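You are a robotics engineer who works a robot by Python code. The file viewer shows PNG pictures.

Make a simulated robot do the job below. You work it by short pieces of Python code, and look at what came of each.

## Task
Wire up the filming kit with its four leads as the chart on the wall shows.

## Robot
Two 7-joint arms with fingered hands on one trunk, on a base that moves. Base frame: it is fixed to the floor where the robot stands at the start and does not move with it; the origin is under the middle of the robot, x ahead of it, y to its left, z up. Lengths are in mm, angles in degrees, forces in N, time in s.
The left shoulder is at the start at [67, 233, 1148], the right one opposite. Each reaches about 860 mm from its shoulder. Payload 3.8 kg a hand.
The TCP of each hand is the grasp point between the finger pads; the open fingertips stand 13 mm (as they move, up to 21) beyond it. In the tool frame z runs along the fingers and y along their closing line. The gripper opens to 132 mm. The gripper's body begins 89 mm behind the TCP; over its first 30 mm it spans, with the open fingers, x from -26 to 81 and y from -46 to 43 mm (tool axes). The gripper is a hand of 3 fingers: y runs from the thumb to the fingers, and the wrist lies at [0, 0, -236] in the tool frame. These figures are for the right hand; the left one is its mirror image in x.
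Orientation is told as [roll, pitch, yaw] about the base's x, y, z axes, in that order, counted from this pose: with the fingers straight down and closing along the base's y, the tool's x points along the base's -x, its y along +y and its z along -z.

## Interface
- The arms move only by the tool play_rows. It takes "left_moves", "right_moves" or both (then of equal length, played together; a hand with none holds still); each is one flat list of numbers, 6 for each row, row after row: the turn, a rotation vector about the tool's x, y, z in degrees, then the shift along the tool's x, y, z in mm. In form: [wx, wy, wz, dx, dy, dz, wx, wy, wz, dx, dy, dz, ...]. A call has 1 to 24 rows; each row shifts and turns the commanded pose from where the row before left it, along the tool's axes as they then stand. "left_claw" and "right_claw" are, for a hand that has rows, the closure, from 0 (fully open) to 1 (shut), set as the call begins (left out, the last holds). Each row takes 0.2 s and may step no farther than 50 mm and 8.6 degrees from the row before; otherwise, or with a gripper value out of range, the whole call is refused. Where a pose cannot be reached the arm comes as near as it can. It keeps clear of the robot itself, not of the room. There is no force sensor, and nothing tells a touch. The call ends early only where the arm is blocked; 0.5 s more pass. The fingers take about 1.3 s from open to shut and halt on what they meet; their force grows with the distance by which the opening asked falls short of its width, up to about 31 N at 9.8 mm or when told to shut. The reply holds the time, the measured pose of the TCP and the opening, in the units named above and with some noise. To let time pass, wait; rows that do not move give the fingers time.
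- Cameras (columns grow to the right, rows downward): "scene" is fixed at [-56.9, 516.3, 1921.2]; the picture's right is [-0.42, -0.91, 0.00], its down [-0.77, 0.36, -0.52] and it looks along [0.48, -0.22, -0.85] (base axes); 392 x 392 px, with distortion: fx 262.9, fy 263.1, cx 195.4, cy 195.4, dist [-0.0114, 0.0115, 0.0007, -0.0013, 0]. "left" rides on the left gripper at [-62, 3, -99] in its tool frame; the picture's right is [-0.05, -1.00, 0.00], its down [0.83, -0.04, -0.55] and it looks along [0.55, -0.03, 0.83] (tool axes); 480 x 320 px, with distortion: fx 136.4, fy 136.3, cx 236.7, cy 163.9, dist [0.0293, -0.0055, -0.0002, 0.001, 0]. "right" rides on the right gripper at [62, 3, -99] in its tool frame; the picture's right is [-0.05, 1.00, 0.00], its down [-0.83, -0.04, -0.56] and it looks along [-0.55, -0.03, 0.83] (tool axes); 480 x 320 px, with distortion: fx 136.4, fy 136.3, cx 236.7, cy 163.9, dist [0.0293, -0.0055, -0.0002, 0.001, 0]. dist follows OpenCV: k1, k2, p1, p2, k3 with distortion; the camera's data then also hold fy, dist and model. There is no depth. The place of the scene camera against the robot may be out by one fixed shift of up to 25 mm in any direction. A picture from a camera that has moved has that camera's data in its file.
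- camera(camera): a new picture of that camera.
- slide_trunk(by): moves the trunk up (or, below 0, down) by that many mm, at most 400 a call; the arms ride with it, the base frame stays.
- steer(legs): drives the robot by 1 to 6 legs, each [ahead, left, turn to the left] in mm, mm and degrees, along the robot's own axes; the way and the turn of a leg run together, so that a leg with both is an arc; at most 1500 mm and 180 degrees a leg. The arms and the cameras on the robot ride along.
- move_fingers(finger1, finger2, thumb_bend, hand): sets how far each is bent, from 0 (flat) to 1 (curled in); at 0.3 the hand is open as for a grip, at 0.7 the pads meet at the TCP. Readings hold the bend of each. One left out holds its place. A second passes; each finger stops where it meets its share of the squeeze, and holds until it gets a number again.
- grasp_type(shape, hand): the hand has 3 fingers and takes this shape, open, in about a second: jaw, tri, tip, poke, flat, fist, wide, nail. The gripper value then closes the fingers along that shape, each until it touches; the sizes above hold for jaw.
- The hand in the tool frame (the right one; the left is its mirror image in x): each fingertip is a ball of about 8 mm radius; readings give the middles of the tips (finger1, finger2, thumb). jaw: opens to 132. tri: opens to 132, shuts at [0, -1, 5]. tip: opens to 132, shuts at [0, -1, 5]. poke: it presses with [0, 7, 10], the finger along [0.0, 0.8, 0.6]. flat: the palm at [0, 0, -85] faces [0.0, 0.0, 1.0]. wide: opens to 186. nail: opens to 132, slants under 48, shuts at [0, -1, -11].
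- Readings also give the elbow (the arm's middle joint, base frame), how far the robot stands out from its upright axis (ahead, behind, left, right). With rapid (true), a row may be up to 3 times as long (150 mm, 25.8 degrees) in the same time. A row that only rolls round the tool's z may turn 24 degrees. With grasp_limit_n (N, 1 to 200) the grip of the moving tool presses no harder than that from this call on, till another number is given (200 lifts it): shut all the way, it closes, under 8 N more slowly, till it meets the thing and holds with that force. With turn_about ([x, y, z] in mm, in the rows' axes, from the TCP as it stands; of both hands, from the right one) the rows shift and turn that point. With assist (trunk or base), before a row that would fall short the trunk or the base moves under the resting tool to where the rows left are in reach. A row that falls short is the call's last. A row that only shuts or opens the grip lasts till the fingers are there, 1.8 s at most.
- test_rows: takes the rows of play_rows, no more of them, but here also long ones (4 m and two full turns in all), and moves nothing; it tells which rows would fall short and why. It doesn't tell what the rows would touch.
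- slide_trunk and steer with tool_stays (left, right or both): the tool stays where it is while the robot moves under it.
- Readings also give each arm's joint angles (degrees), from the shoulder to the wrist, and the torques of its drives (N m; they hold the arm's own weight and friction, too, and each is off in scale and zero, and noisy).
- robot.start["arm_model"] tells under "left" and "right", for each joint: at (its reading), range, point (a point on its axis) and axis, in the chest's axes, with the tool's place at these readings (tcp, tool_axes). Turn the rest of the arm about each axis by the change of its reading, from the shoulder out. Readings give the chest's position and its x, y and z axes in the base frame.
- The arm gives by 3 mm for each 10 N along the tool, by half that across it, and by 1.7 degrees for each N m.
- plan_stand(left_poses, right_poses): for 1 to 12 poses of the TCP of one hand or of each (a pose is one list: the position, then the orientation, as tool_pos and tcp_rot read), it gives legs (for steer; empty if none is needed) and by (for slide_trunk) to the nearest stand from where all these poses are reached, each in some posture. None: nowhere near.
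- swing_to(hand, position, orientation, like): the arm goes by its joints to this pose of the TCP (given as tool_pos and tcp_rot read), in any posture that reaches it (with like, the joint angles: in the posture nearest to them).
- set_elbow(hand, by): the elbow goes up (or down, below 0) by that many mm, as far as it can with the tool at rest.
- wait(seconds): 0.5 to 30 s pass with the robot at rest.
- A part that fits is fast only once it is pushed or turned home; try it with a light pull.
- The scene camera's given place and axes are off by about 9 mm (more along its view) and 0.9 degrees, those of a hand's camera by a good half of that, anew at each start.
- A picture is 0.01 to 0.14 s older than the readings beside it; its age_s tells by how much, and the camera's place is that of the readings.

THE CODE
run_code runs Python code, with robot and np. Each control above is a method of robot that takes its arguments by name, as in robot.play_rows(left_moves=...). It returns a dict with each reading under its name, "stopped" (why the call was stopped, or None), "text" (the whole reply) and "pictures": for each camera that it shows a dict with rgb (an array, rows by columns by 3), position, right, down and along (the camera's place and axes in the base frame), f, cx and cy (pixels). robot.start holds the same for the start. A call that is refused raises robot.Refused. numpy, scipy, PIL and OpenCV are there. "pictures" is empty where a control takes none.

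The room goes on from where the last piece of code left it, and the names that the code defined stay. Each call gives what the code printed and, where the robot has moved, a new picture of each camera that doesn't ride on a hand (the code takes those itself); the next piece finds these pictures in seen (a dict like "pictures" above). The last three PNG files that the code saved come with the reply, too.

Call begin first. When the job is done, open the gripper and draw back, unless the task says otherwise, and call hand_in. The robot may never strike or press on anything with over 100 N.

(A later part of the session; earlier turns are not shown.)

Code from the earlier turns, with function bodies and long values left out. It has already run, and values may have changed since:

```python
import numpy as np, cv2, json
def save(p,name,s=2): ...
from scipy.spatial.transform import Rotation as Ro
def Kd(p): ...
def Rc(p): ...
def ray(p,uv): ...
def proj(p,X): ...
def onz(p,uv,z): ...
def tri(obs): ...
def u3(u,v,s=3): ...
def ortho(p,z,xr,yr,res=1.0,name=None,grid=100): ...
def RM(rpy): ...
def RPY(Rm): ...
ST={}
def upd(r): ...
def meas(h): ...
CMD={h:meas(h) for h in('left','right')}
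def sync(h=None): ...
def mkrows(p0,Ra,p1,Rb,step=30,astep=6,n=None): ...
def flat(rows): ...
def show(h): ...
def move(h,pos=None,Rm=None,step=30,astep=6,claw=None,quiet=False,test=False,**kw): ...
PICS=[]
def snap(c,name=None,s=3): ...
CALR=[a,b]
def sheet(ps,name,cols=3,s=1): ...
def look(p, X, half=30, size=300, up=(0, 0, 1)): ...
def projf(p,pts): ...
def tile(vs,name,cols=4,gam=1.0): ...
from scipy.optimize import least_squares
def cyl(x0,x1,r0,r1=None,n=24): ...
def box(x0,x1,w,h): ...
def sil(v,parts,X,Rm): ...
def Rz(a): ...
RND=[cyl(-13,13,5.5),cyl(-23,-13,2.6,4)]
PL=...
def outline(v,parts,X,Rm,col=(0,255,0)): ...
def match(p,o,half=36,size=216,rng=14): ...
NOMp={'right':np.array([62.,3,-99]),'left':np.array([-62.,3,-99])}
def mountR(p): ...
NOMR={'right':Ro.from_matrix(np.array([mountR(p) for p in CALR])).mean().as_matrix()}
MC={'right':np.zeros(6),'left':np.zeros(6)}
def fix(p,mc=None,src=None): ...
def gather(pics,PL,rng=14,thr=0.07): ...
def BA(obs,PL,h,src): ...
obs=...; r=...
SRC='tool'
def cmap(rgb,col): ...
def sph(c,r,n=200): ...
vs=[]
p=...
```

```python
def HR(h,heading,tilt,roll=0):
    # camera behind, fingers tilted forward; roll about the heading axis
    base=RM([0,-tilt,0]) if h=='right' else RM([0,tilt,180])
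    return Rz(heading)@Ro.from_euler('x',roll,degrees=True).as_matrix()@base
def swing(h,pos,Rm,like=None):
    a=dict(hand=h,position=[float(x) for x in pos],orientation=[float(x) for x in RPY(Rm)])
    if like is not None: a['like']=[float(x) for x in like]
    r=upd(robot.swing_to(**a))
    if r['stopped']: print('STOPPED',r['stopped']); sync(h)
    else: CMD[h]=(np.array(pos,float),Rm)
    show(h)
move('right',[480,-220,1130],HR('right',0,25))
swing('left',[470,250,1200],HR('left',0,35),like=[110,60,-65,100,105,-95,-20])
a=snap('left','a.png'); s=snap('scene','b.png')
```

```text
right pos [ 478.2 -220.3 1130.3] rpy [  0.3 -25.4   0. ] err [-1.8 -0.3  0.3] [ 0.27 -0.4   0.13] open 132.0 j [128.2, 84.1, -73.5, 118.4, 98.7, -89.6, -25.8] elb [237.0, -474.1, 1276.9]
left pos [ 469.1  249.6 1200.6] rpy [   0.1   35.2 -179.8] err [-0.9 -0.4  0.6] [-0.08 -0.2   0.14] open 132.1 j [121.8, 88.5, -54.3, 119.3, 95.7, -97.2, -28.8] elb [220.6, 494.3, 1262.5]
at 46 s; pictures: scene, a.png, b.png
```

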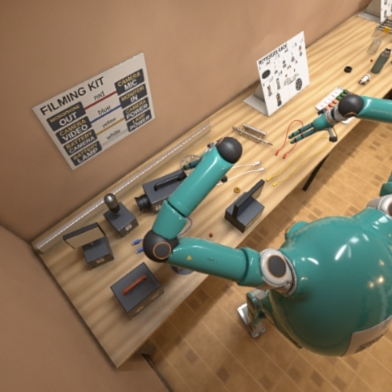

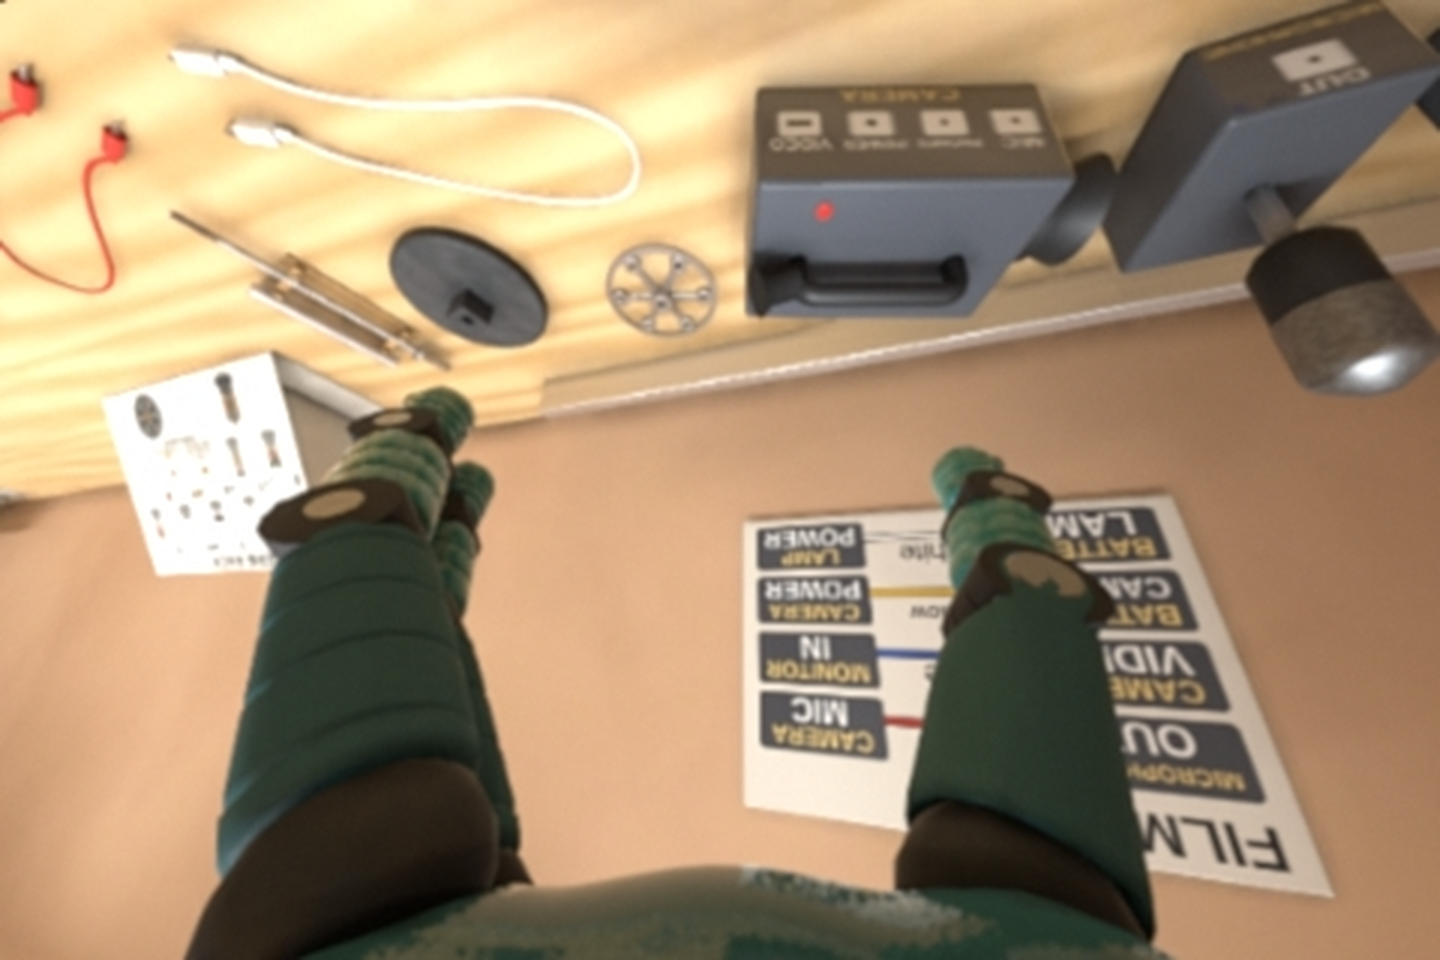

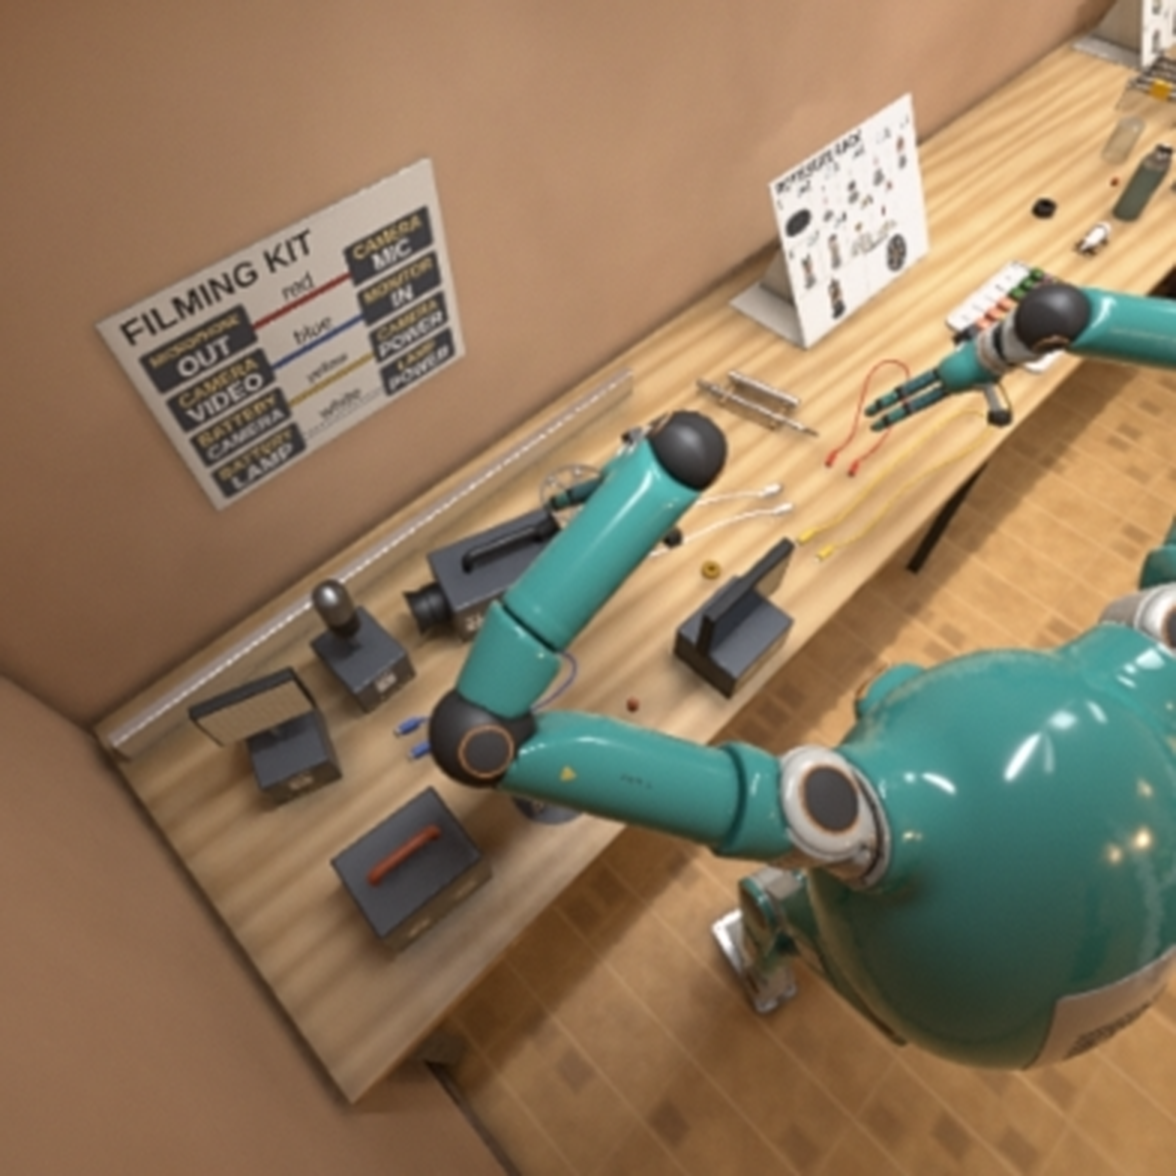

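```python
def settle(t=0.5): upd(robot.wait(seconds=t))
CALL=[a]
def views(h,lst,store=None,quiet=False,**kw):
    out=[]
    for ps,hd in lst:
        ok=move(h,ps,HR(h,*hd),quiet=quiet,**kw)
        if not ok: break
        settle(); p=snap(h); out.append(p)
        if store is not None: store.append(p)
    return out
v=views('left',[([470,360,1100],(3,25)),([470,360,950],(3,25)),([480,370,925],(3,25)),([460,440,950],(-20,25)),([470,330,950],(25,15))],CALL)
save(v[2],'a.png',3); sheet(v,'b.png',3)
```

```text
left pos [ 470.5  361.9 1098.3] rpy [   0.2   24.9 -177.2] err [ 0.5  1.9 -1.7] [-0.19  0.09 -0.28] open 132.1 j [104.8, 104.7, -58.8, 118.2, 98.3, -84.8, -45.2] elb [144.1, 536.0, 1235.5]
left pos [468.  360.6 948.9] rpy [   0.2   25.  -177.1] err [-2.   0.6 -1.1] [-0.18 -0.01 -0.18] open 132.1 j [87.1, 105.3, -67.6, 128.1, 80.7, -62.9, -35.8] elb [138.4, 541.4, 1209.8]
left pos [479.2 370.4 923.7] rpy [   0.2   24.9 -177.2] err [-0.8  0.4 -1.3] [-0.19  0.09 -0.28] open 132.1 j [84.2, 103.8, -69.2, 125.6, 77.7, -59.6, -36.5] elb [145.7, 540.9, 1207.6]
left pos [460.2 439.5 950.1] rpy [  0.3  25.1 160.1] err [ 0.2 -0.5  0.1] [-0.29 -0.   -0.03] open 132.1 j [82.1, 116.4, -71.7, 115.1, 106.5, -49.4, -91.3] elb [83.3, 537.8, 1236.9]
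left pos [469.8 329.2 949. ] rpy [   0.1   15.3 -155. ] err [-0.2 -0.8 -1. ] [ 0.04 -0.31 -0.03] open 132.1 j [96.5, 92.5, -70.4, 121.9, 85.8, -81.6, -11.0] elb [210.9, 519.3, 1198.4]
at 55 s; pictures: scene, a.png, b.png
```

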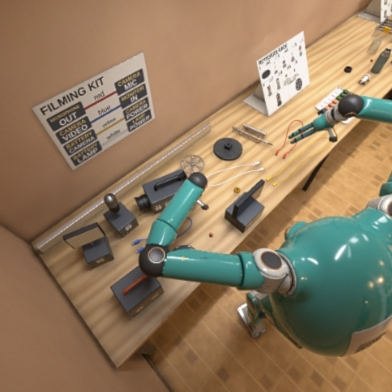

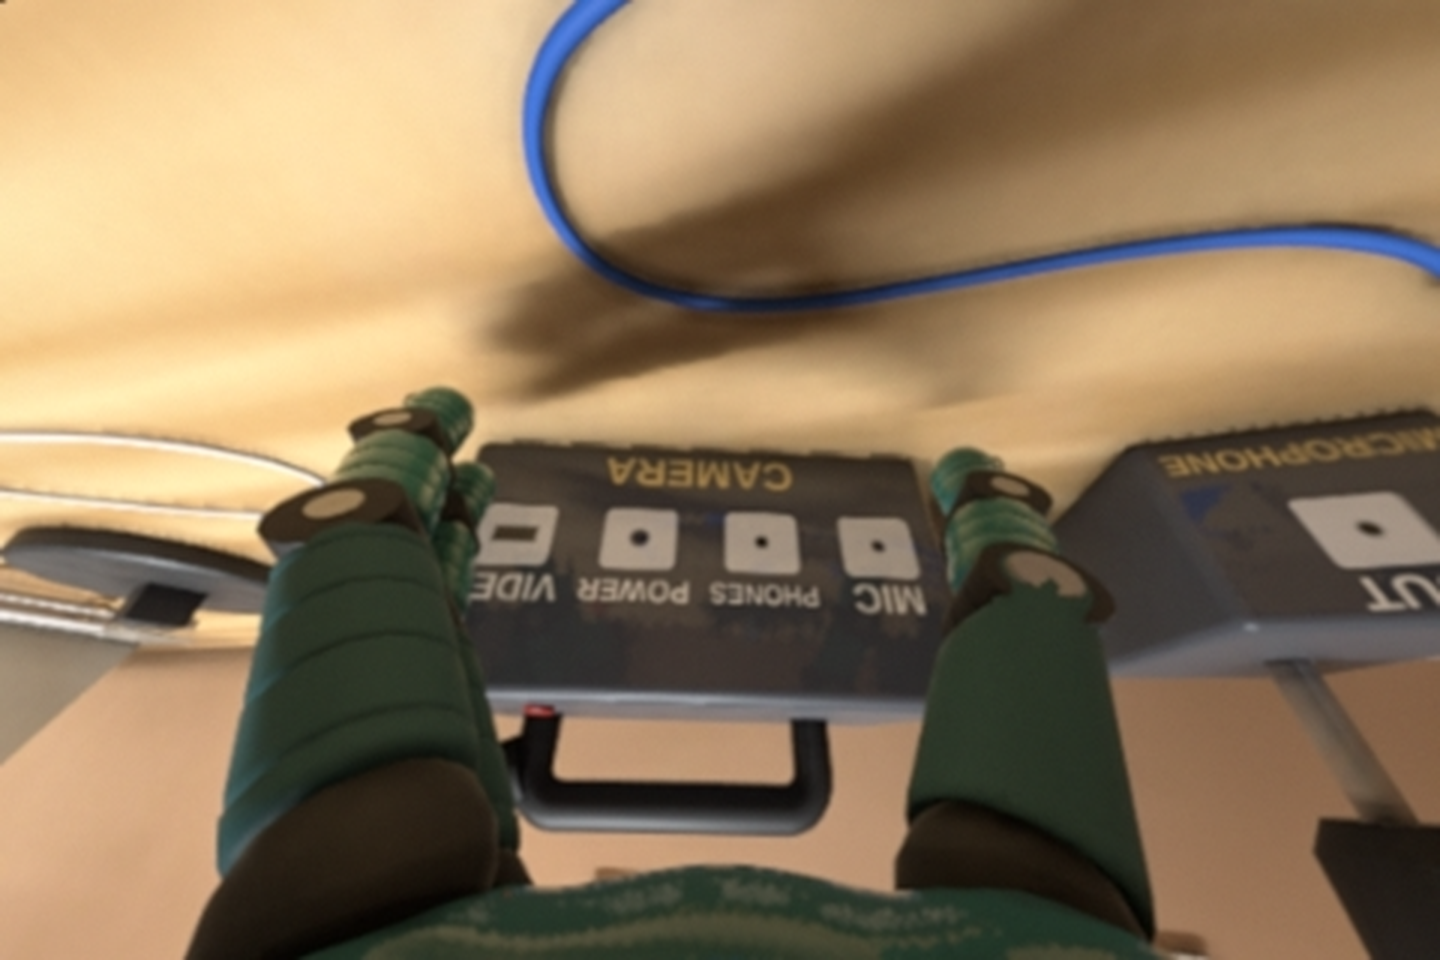

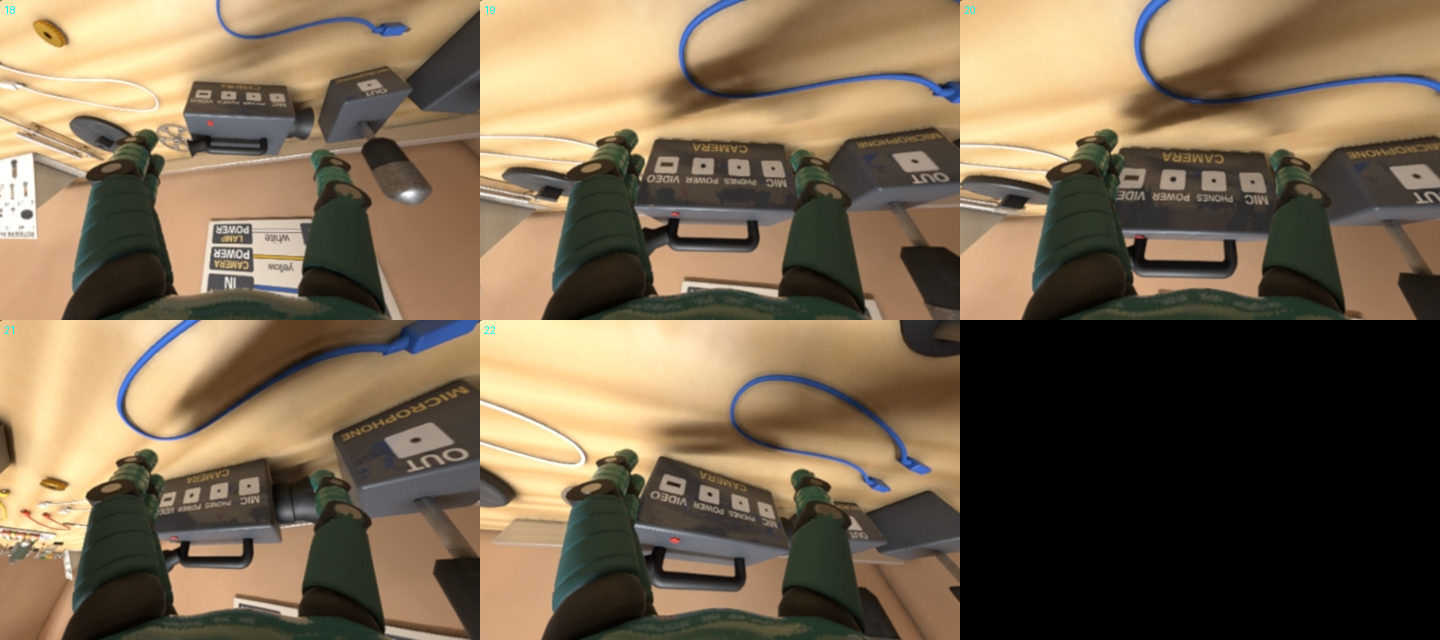

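```python
v=views('left',[([450,360,1010],(10,0,0)),([450,380,1020],(50,10,0)),([440,400,1030],(90,0,0)),([440,400,1050],(20,20,20)),([440,420,1080],(0,20,-20)),([420,520,1120],(30,10,0)),([330,540,1130],(45,10,0))],CALL)
sheet(v,'b.png',3)
```

```text
left pos [ 449.3  358.2 1009.5] rpy [   0.    -0.1 -170.4] err [-0.7 -1.8 -0.5] [-0.02  0.1  -0.4 ] open 132.1 j [100.7, 94.3, -66.2, 107.4, 105.7, -95.2, -41.9] elb [198.5, 521.4, 1211.8]
left pos [ 449.4  381.2 1019.8] rpy [  -0.1   10.  -129.9] err [-0.6  1.2 -0.2] [0.06 0.08 0.12] open 132.1 j [101.1, 97.1, -65.1, 113.5, 97.6, -95.5, 1.2] elb [183.3, 528.1, 1217.9]
left pos [ 440.   401.3 1028.9] rpy [ -0.1   0.1 -90.1] err [ 0.   1.3 -1.1] [ 0.1  0.1 -0.1] open 132.1 j [101.0, 99.0, -66.6, 104.5, 106.9, -96.9, 31.2] elb [175.7, 529.0, 1220.7]
left pos [ 438.7  399.  1049.6] rpy [ -21.5   18.7 -167.2] err [-1.3 -1.  -0.4] [0.29 0.11 0.  ] open 132.1 j [104.9, 95.5, -65.7, 122.8, 84.5, -106.4, -24.8] elb [190.8, 521.3, 1225.9]
left pos [ 439.4  420.  1080. ] rpy [  21.3   18.9 -172.9] err [-0.6  0.   0. ] [-0.1  -0.17 -0.04] open 132.1 j [99.8, 118.8, -69.0, 106.6, 125.1, -72.4, -73.6] elb [64.6, 539.8, 1237.9]
left pos [ 419.1  518.5 1119.5] rpy [  -0.1    9.9 -149.7] err [-0.9 -1.5 -0.5] [0.03 0.14 0.32] open 132.1 j [100.1, 110.5, -57.1, 94.5, 102.6, -103.3, -47.5] elb [108.6, 538.7, 1240.2]
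left pos [ 330.1  539.2 1130. ] rpy [   0.    10.1 -134.7] err [ 0.1 -0.8  0. ] [ 0.07 -0.07  0.3 ] open 132.1 j [104.6, 125.2, -61.9, 105.2, 106.6, -104.6, -36.1] elb [24.8, 538.1, 1246.4]
at 71 s; pictures: scene, b.png
```

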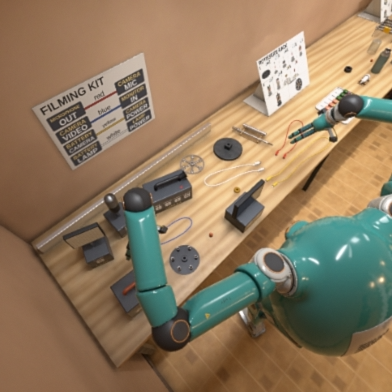

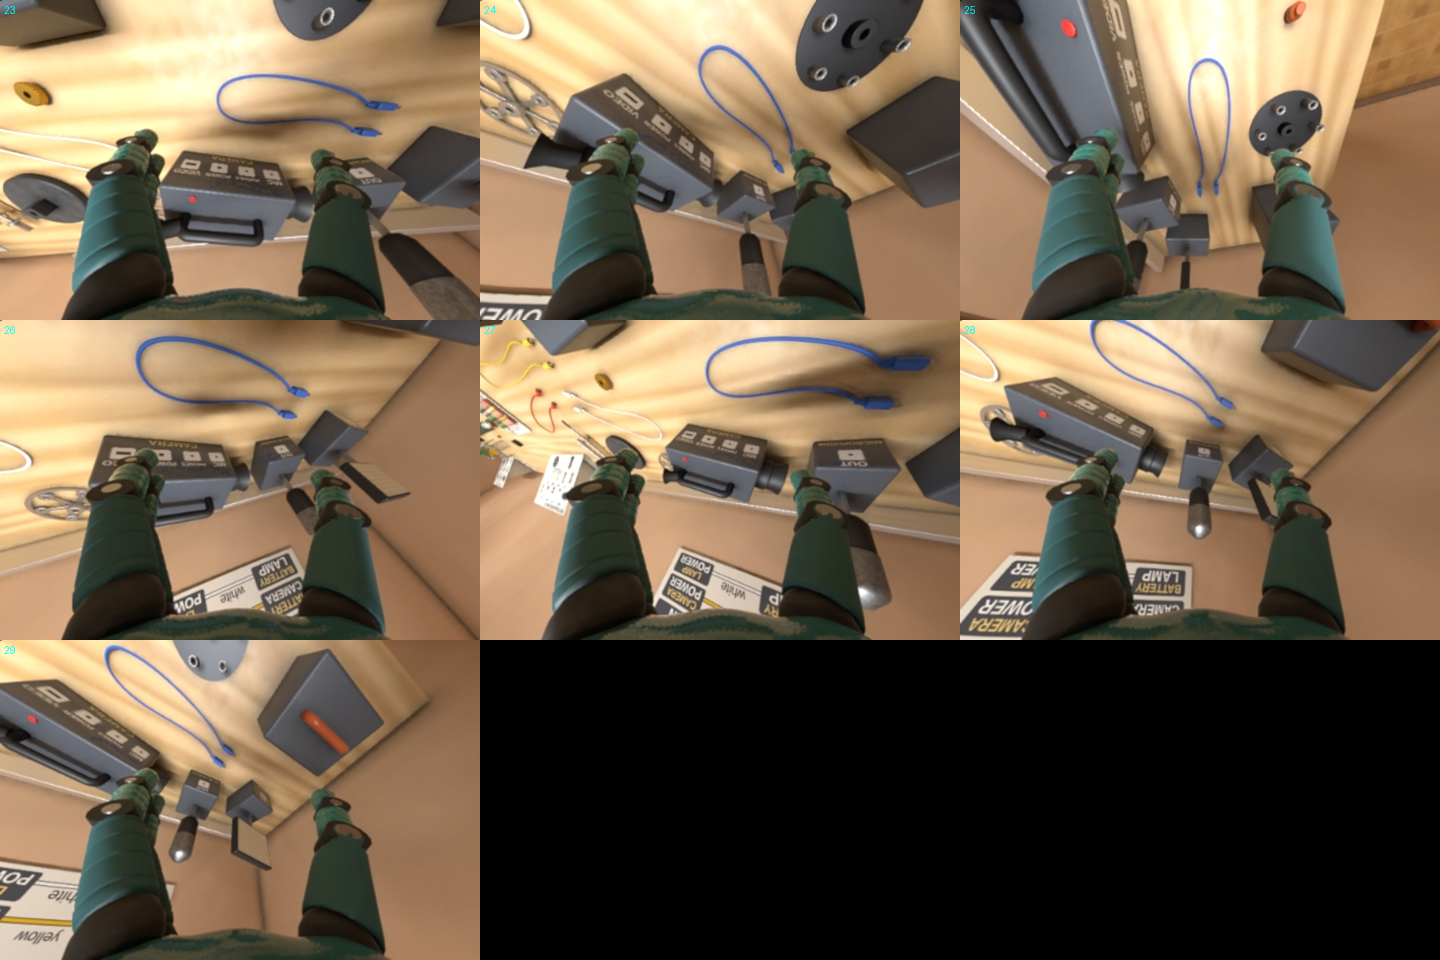

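```python
NOMR['left']=Ro.from_matrix(np.array([mountR(p) for p in CALL])).mean().as_matrix()
p17,p20=PICS[16],PICS[20]
print([ (p['id'],p['cam']) for p in PICS[15:21]])
SK={}
for k,u1,u2 in [('cMIC',(1016,121),(878,545)),('cPH',(944,122),(762,541)),('cPOW',(871,123),(640,538)),('cVID',(799,124),(515,533)),('mOUT',(1315,58),(1369,528))]:
    X,e=tri([(fix(p17),u3(*u1)),(fix(p20),u3(*u2))]); SK[k]=X; print(k,X,e)
def face(p,X,hd,w=100,h=40,res=0.25):
    # rectified view of a vertical face through X with insertion heading hd
    rt=np.array([np.sin(np.radians(hd)),-np.cos(np.radians(hd)),0]); 
    A,B=np.meshgrid(np.arange(-w,w+1e-6,res),np.arange(-h,h+1e-6,res))
    pts=np.array(X)+A.reshape(-1,1)*rt+B.reshape(-1,1)*np.array([0,0,-1.])
    uv=projf(p,pts).reshape(*A.shape,2).astype(np.float32)
    return dict(rgb=cv2.remap(np.asarray(p['rgb']).astype(np.uint8),uv[...,0],uv[...,1],cv2.INTER_LANCZOS4),id=p['id'])
C=(SK['cPH']+SK['cPOW'])/2
tile([face(fix(p),C,3,90,40,0.35) for p in CALL],'a.png',cols=3)
```

```text
[(15, 'right'), (16, 'left'), (17, 'scene'), (18, 'left'), (19, 'left'), (20, 'left')]
cMIC [518.19 438.08 922.28] [0.7466531351371402, 0.7466531351373508]
cPH [521.03 393.69 922.17] [0.9353061674537425, 0.935306167453743]
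cPOW [523.67 347.34 922.77] [0.8440343801163701, 0.8440343801163521]
cVID [526.47 300.89 922.7 ] [0.4140058928906294, 0.4140058928904158]
mOUT [480.61 578.42 923.65] [0.6016004845241495, 0.6016004845241539]
at 71 s; pictures: a.png
```

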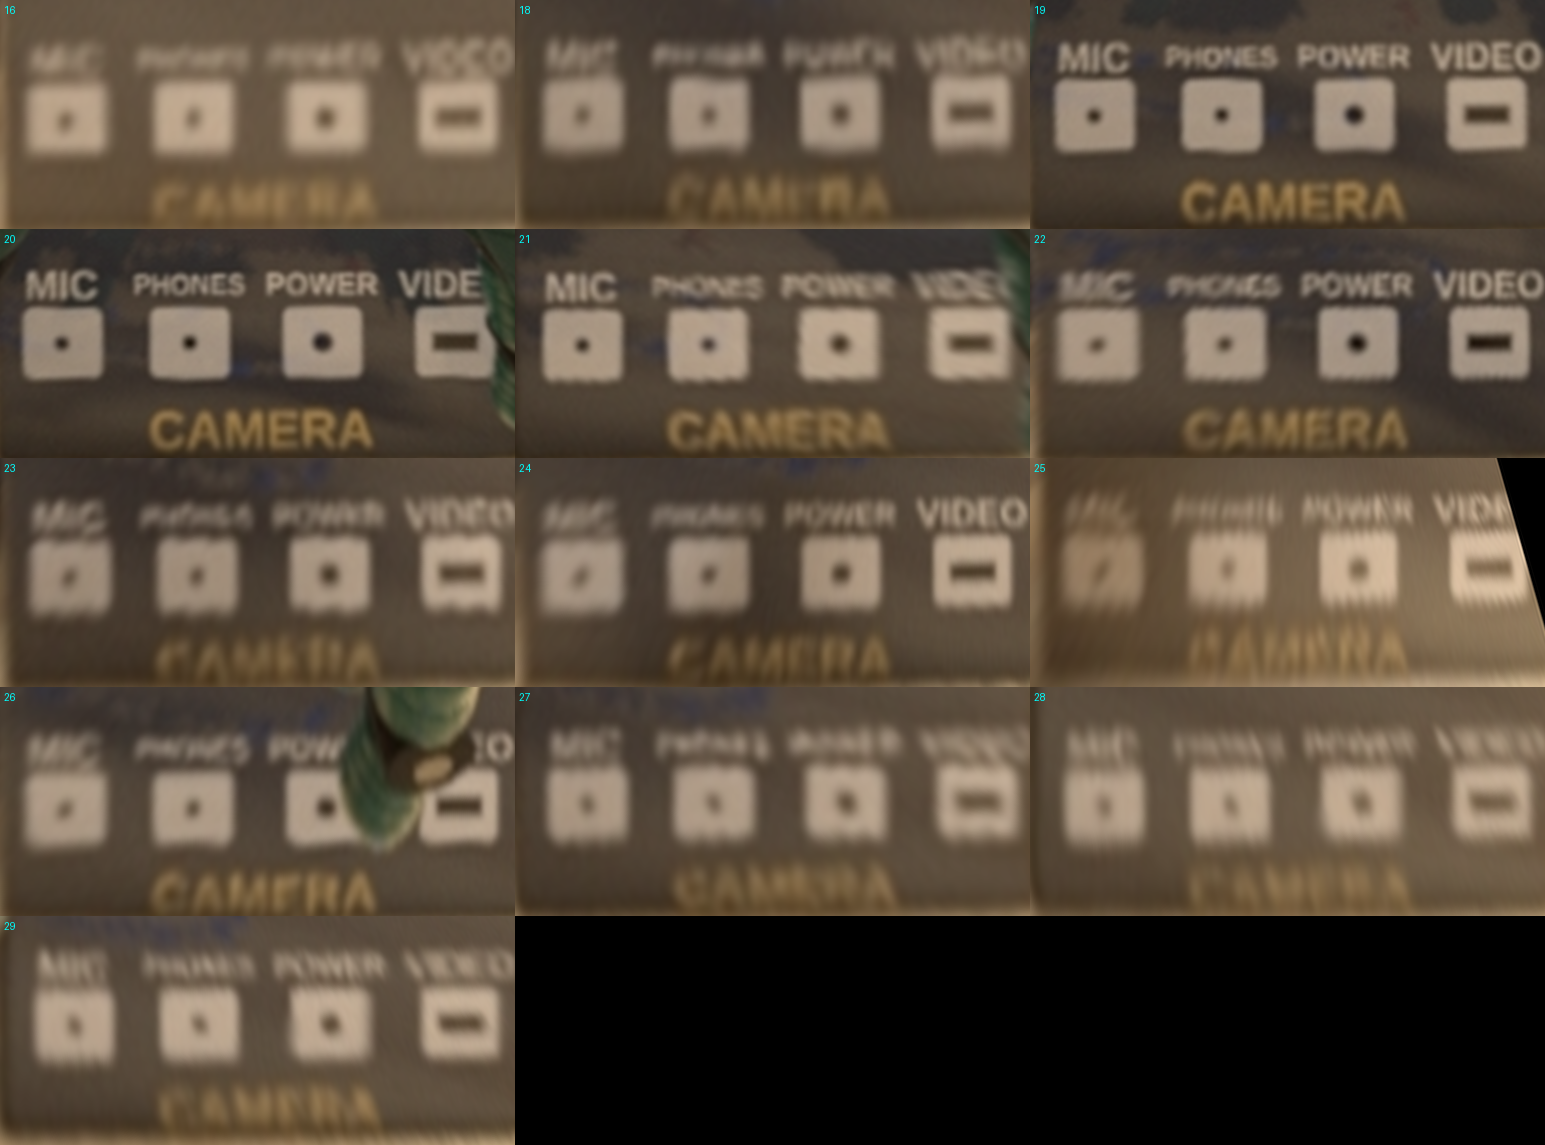

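```python
SO={k:dict(X=SK[k].copy(),hd=3.3,hole=(4.5,)) for k in SK}
SO['cPOW']['hole']=(6.5,); SO['cVID']['hole']=(16,6); SO['mOUT']['hd']=20
def fdir(hd): return np.array([np.cos(np.radians(hd)),np.sin(np.radians(hd)),0.])
def rdir(hd): return np.array([np.sin(np.radians(hd)),-np.cos(np.radians(hd)),0.])
EZ=np.array([0,0,1.])
def smatch(p,o,rng=6,res=0.25):
    w,h=18,14.5
    v=face(p,o['X'],o['hd'],w+rng,h+rng,res)
    g=cv2.cvtColor(v['rgb'],cv2.COLOR_RGB2GRAY).astype(np.float32)
    A,B=np.meshgrid(np.arange(-w,w+1e-6,res),np.arange(-h,h+1e-6,res))
    t=((abs(A)<=14)&(abs(B)<=12.4)).astype(np.float32)
    if len(o['hole'])==1: t[np.hypot(A,B)<o['hole'][0]/2]=-0.3
    else: t[(abs(A)<o['hole'][0]/2)&(abs(B)<o['hole'][1]/2)]=-0.3
    t=cv2.GaussianBlur(t,(0,0),4)
    sc=-cv2.matchTemplate(g,t,cv2.TM_CCOEFF_NORMED); k=int(round(rng/res))
    j,i=np.unravel_index(np.argmin(sc),sc.shape)
    if min(i,j)<1 or max(i,j)>=2*k: return None
    dx=0.5*(sc[j,i-1]-sc[j,i+1])/(sc[j,i-1]-2*sc[j,i]+sc[j,i+1]+1e-9); dy=0.5*(sc[j-1,i]-sc[j+1,i])/(sc[j-1,i]-2*sc[j,i]+sc[j+1,i]+1e-9)
    a,b=(i+dx-k)*res,(j+dy-k)*res
    X=o['X']+a*rdir(o['hd'])-b*EZ
    c=v['rgb'][j:j+t.shape[0],i:i+t.shape[1]].astype(float)
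    occ=((c[...,1]>c[...,0]+6)|(c.sum(2)<5)).mean()
    return projf(p,X)[0],1+float(sc[j,i]),occ,(a,-b)
def sgather(pics,SO,rng=6,thr=0.15,mininc=0.3):
    obs=[]
    for p in pics:
        q=fix(p)
        for k,o in SO.items():
            uv=projf(q,o['X'])[0]; d=o['X']-q['position']
            if not(10<uv[0]<470 and 10<uv[1]<300) or d@fdir(o['hd'])/np.linalg.norm(d)<mininc: continue
            m=smatch(q,o,rng)
            if m and m[1]<thr and m[2]<0.01: obs.append((p,k,m[0],m[1]))
    return obs
for it in range(2):
    obs=sgather(CALL,SO)
    BA(obs,SO,'left','cam')
    x,ks,r=BA(obs,SO,'left','tool'); MC['left']=x[:6]
    for i,k in enumerate(ks): SO[k]['X']=x[6+3*i:9+3*i]
for k in SO: print(k,SO[k]['X'])
for o,rr in zip(obs,r.reshape(-1,2)): print(o[0]['id'],o[1],rr,round(o[3],3),end=' | ')
p=PICS[23]; vs=[]
for mc in (np.zeros(6),MC['left']):
    q=fix(p,mc)
    for t in ST['left_fingertips']:
        v=look(q,p['tp']+p['tR']@np.array(t),25,360); vs.append(outline(v,[sph(t,8)],p['tp'],p['tR']))
tile(vs,'a.png',cols=3)
```

```text
cam n 59 rms 0.41508245584312475 med 0.24607383879623512 mc [ 0.78  3.11  0.84 -0.1  -0.04  0.07] sd [0.39 0.61 0.61 0.09 0.08 0.06]
tool n 59 rms 0.36292110957007523 med 0.21102663051820514 mc [-0.84  1.55  0.13 -0.07  0.31  0.06] sd [0.34 0.54 0.47 0.09 0.06 0.05]
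cam n 59 rms 0.4150846255573975 med 0.24629912082086491 mc [ 0.78  3.11  0.83 -0.1  -0.04  0.07] sd [0.39 0.61 0.61 0.09 0.08 0.06]
tool n 59 rms 0.3627823025386962 med 0.209850206618583 mc [-0.84  1.55  0.12 -0.07  0.31  0.06] sd [0.34 0.54 0.47 0.09 0.06 0.05]
cMIC [518.38 436.92 924.73]
cPH [521.18 393.17 924.53]
cPOW [524.   347.32 924.47]
cVID [527.25 301.28 923.9 ]
mOUT [481.67 578.66 925.38]
16 cMIC [-0.18  0.05] 0.057 | 16 cPH [-0.09  0.04] 0.042 | 16 cPOW [0.03 0.15] 0.054 | 16 cVID [-0.13  0.36] 0.074 | 16 mOUT [-0.6   0.05] 0.034 | 18 cMIC [-0.02 -0.64] 0.056 | 18 cPH [-0.07 -0.47] 0.042 | 18 cPOW [-0.12 -0.39] 0.051 | 18 cVID [-0.25 -0.4 ] 0.073 | 18 mOUT [ 0.15 -0.9 ] 0.033 | 19 cMIC [-0.36  0.03] 0.013 | 19 cPH [-0.2  0.1] 0.013 | 19 cPOW [-0.02  0.02] 0.017 | 19 cVID [ 0.16 -0.03] 0.023 | 19 mOUT [-0.92  0.16] 0.01 | 20 cMIC [-1.07 -0.15] 0.016 | 20 cPH [-0.81 -0.3 ] 0.014 | 20 cPOW [-0.52 -0.4 ] 0.018 | 21 cMIC [-0.08  0.3 ] 0.02 | 21 cPH [-0.16  0.17] 0.015 | 21 cPOW [-0.3   0.18] 0.021 | 21 cVID [-0.24  0.02] 0.038 | 21 mOUT [0.45 0.33] 0.023 | 22 cMIC [0.53 0.1 ] 0.023 | 22 cPH [0.53 0.15] 0.016 | 22 cPOW [0.67 0.19] 0.018 | 22 cVID [0.62 0.1 ] 0.023 | 23 cMIC [0.83 0.04] 0.043 | 23 cPH [0.84 0.11] 0.035 | 23 cPOW [0.86 0.14] 0.041 | 23 cVID [0.8  0.17] 0.054 | 23 mOUT [ 0.33 -0.31] 0.107 | 24 cMIC [-0.29 -0.01] 0.055 | 24 cPH [-0.46 -0.21] 0.043 | 24 cPOW [-0.35 -0.01] 0.042 | 24 cVID [-0.83 -0.28] 0.038 | 24 mOUT [-0.11  0.09] 0.069 | 25 cMIC [-0.01  0.39] 0.085 | 25 cPH [-0.13  0.31] 0.073 | 25 cPOW [-0.44  0.05] 0.052 | 25 mOUT [0.38 0.02] 0.094 | 26 cMIC [0.01 0.39] 0.053 | 26 cPH [0.03 0.55] 0.027 | 26 mOUT [-0.13  0.41] 0.049 | 27 cMIC [ 0.3  -0.08] 0.047 | 27 cPH [ 0.33 -0.03] 0.044 | 27 cPOW [0.36 0.02] 0.049 | 27 cVID [0.42 0.1 ] 0.076 | 27 mOUT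 [ 0.01 -0.35] 0.028 | 28 cMIC [0.21 0.05] 0.071 | 28 cPH [0.08 0.09] 0.054 | 28 cPOW [-0.06  0.06] 0.064 | 28 cVID [-0.25  0.14] 0.084 | 28 mOUT [ 0.06 -0.21] 0.095 | 29 cMIC [ 0.36 -0.35] 0.055 | 29 cPH [ 0.33 -0.35] 0.042 | 29 cPOW [ 0.32 -0.32] 0.048 | 29 cVID [ 0.25 -0.34] 0.061 | 29 mOUT [ 0.24 -0.49] 0.072 |
at 71 s; pictures: a.png
```

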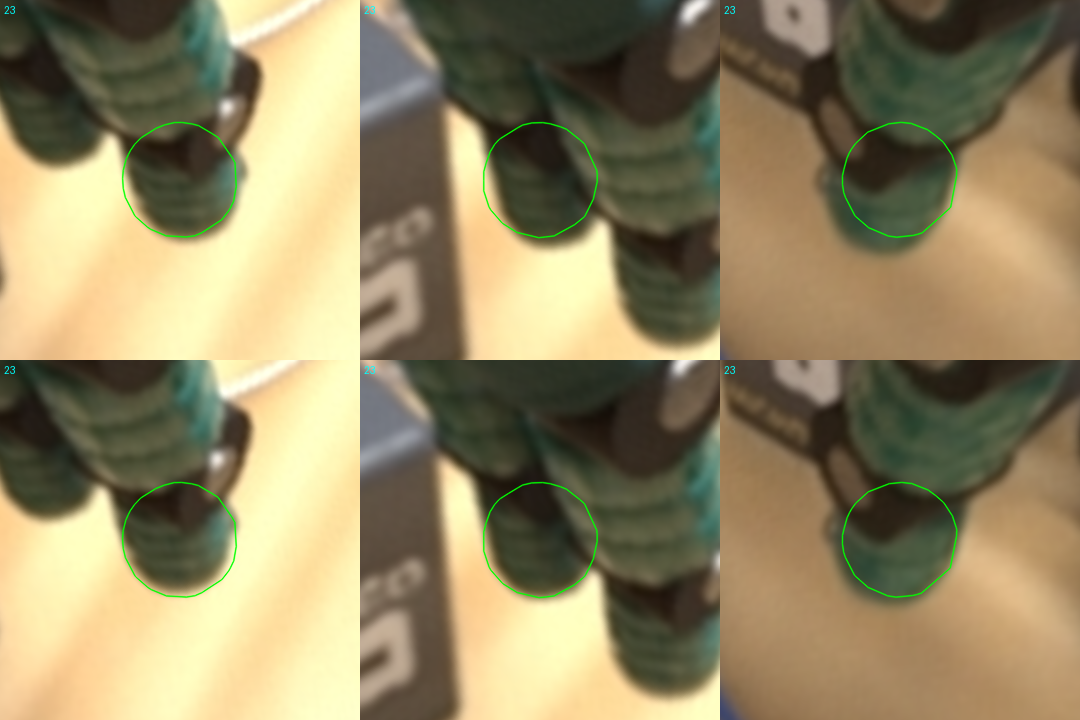

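```python
def fix(p,mc=None,src=None):
    if p['cam']=='scene':
        h='scene'; mc=MC.get('scene',np.zeros(6)) if mc is None else mc
        pos=np.array(p['position']); Rm=Ro.from_matrix(Rc(p)).as_matrix()
    else:
        h=p['cam']; mc=MC[h] if mc is None else mc; src=SRC if src is None else src
        w={'cam':1.,'tool':0.}.get(src,src) if isinstance(src,str) else src
        w=(w,w) if np.isscalar(w) else w
        pa=p['tp']+p['tR']@NOMp[h]; Ra=p['tR']@NOMR[h]
        pb=np.array(p['position']); Rb=Ro.from_matrix(Rc(p)).as_matrix()
        pos=pa+(pb-pa)*w[0]; Rm=Ra@Ro.from_rotvec(Ro.from_matrix(Ra.T@Rb).as_rotvec()*w[1]).as_matrix()
    q=dict(p)
    q['position']=pos+Rm@mc[:3]; Rm=Rm@Ro.from_rotvec(np.radians(mc[3:6])).as_matrix()
    q['right'],q['down'],q['along']=Rm.T
    return q
obsR=gather(CALR,PL,rng=5,thr=0.09); obsL=obs
for w in (0,0.25,0.5,0.75,1,(0.5,0),(0.5,1)):
    BA(obsL,SO,'left',w); BA(obsR,PL,'right',w)
s=snap('scene'); save(s,'a.png',4); save(PICS[29],'b.png',3); save(PICS[28],'c.png',3)
```

```text
0 n 59 rms 0.3627823025386962 med 0.209850206618583 mc [-0.84  1.55  0.12 -0.07  0.31  0.06] sd [0.34 0.54 0.47 0.09 0.06 0.05]
0 n 51 rms 0.39642453755010776 med 0.2392933342578658 mc [  4.14  -2.1  -13.36  -0.8    0.16  -0.06] sd [0.77 0.62 0.56 0.17 0.2  0.13]
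0.25 n 59 rms 0.32422347123999024 med 0.20979993561774535 mc [-0.52  1.86  0.36 -0.08  0.24  0.06] sd [0.29 0.46 0.41 0.07 0.05 0.05]
0.25 n 51 rms 0.3535526261670439 med 0.2108660400569704 mc [  3.96  -2.11 -13.02  -0.86   0.25  -0.11] sd [0.67 0.53 0.49 0.14 0.17 0.1 ]
0.5 n 59 rms 0.32053134098260816 med 0.27859504054373474 mc [-0.13  2.21  0.55 -0.09  0.16  0.06] sd [0.28 0.45 0.42 0.07 0.05 0.04]
0.5 n 51 rms 0.37246133749681753 med 0.19214794554009984 mc [  3.72  -2.22 -12.6   -0.91   0.35  -0.2 ] sd [0.71 0.57 0.51 0.15 0.18 0.11]
0.75 n 59 rms 0.35377184844221327 med 0.2451472435511306 mc [ 0.32  2.64  0.71 -0.1   0.06  0.06] sd [0.32 0.51 0.49 0.07 0.06 0.05]
0.75 n 51 rms 0.4472328890491359 med 0.25081795745722957 mc [  3.54  -2.31 -12.13  -0.95   0.43  -0.29] sd [0.86 0.76 0.64 0.19 0.22 0.15]
1 n 59 rms 0.41508490239657075 med 0.24630065746114838 mc [ 0.78  3.11  0.83 -0.1  -0.04  0.07] sd [0.39 0.61 0.61 0.09 0.08 0.06]
1 n 51 rms 0.5522713372375129 med 0.3004168542475085 mc [  3.47  -2.45 -11.66  -1.     0.5   -0.37] sd [1.12 1.07 0.83 0.27 0.28 0.21]
(0.5, 0) n 59 rms 0.3016462855675291 med 0.1904076186904291 mc [-0.47  1.97  0.73 -0.09  0.19  0.08] sd [0.27 0.43 0.38 0.06 0.05 0.04]
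(0.5, 0) n 51 rms 0.36921879393611345 med 0.19749452879830187 mc [  3.76  -2.26 -12.83  -0.92   0.34  -0.19] sd [0.69 0.57 0.51 0.15 0.17 0.11]
(0.5, 1) n 59 rms 0.3923529091398998 med 0.25882840674989893 mc [ 0.21  2.5   0.4  -0.09  0.12  0.04] sd [0.36 0.58 0.56 0.09 0.07 0.05]
(0.5, 1) n 51 rms 0.39341822255514586 med 0.22089029917705716 mc [  3.73  -2.16 -12.36  -0.9    0.34  -0.21] sd [0.78 0.62 0.56 0.16 0.2  0.12]
at 71 s; pictures: a.png, b.png, c.png
```

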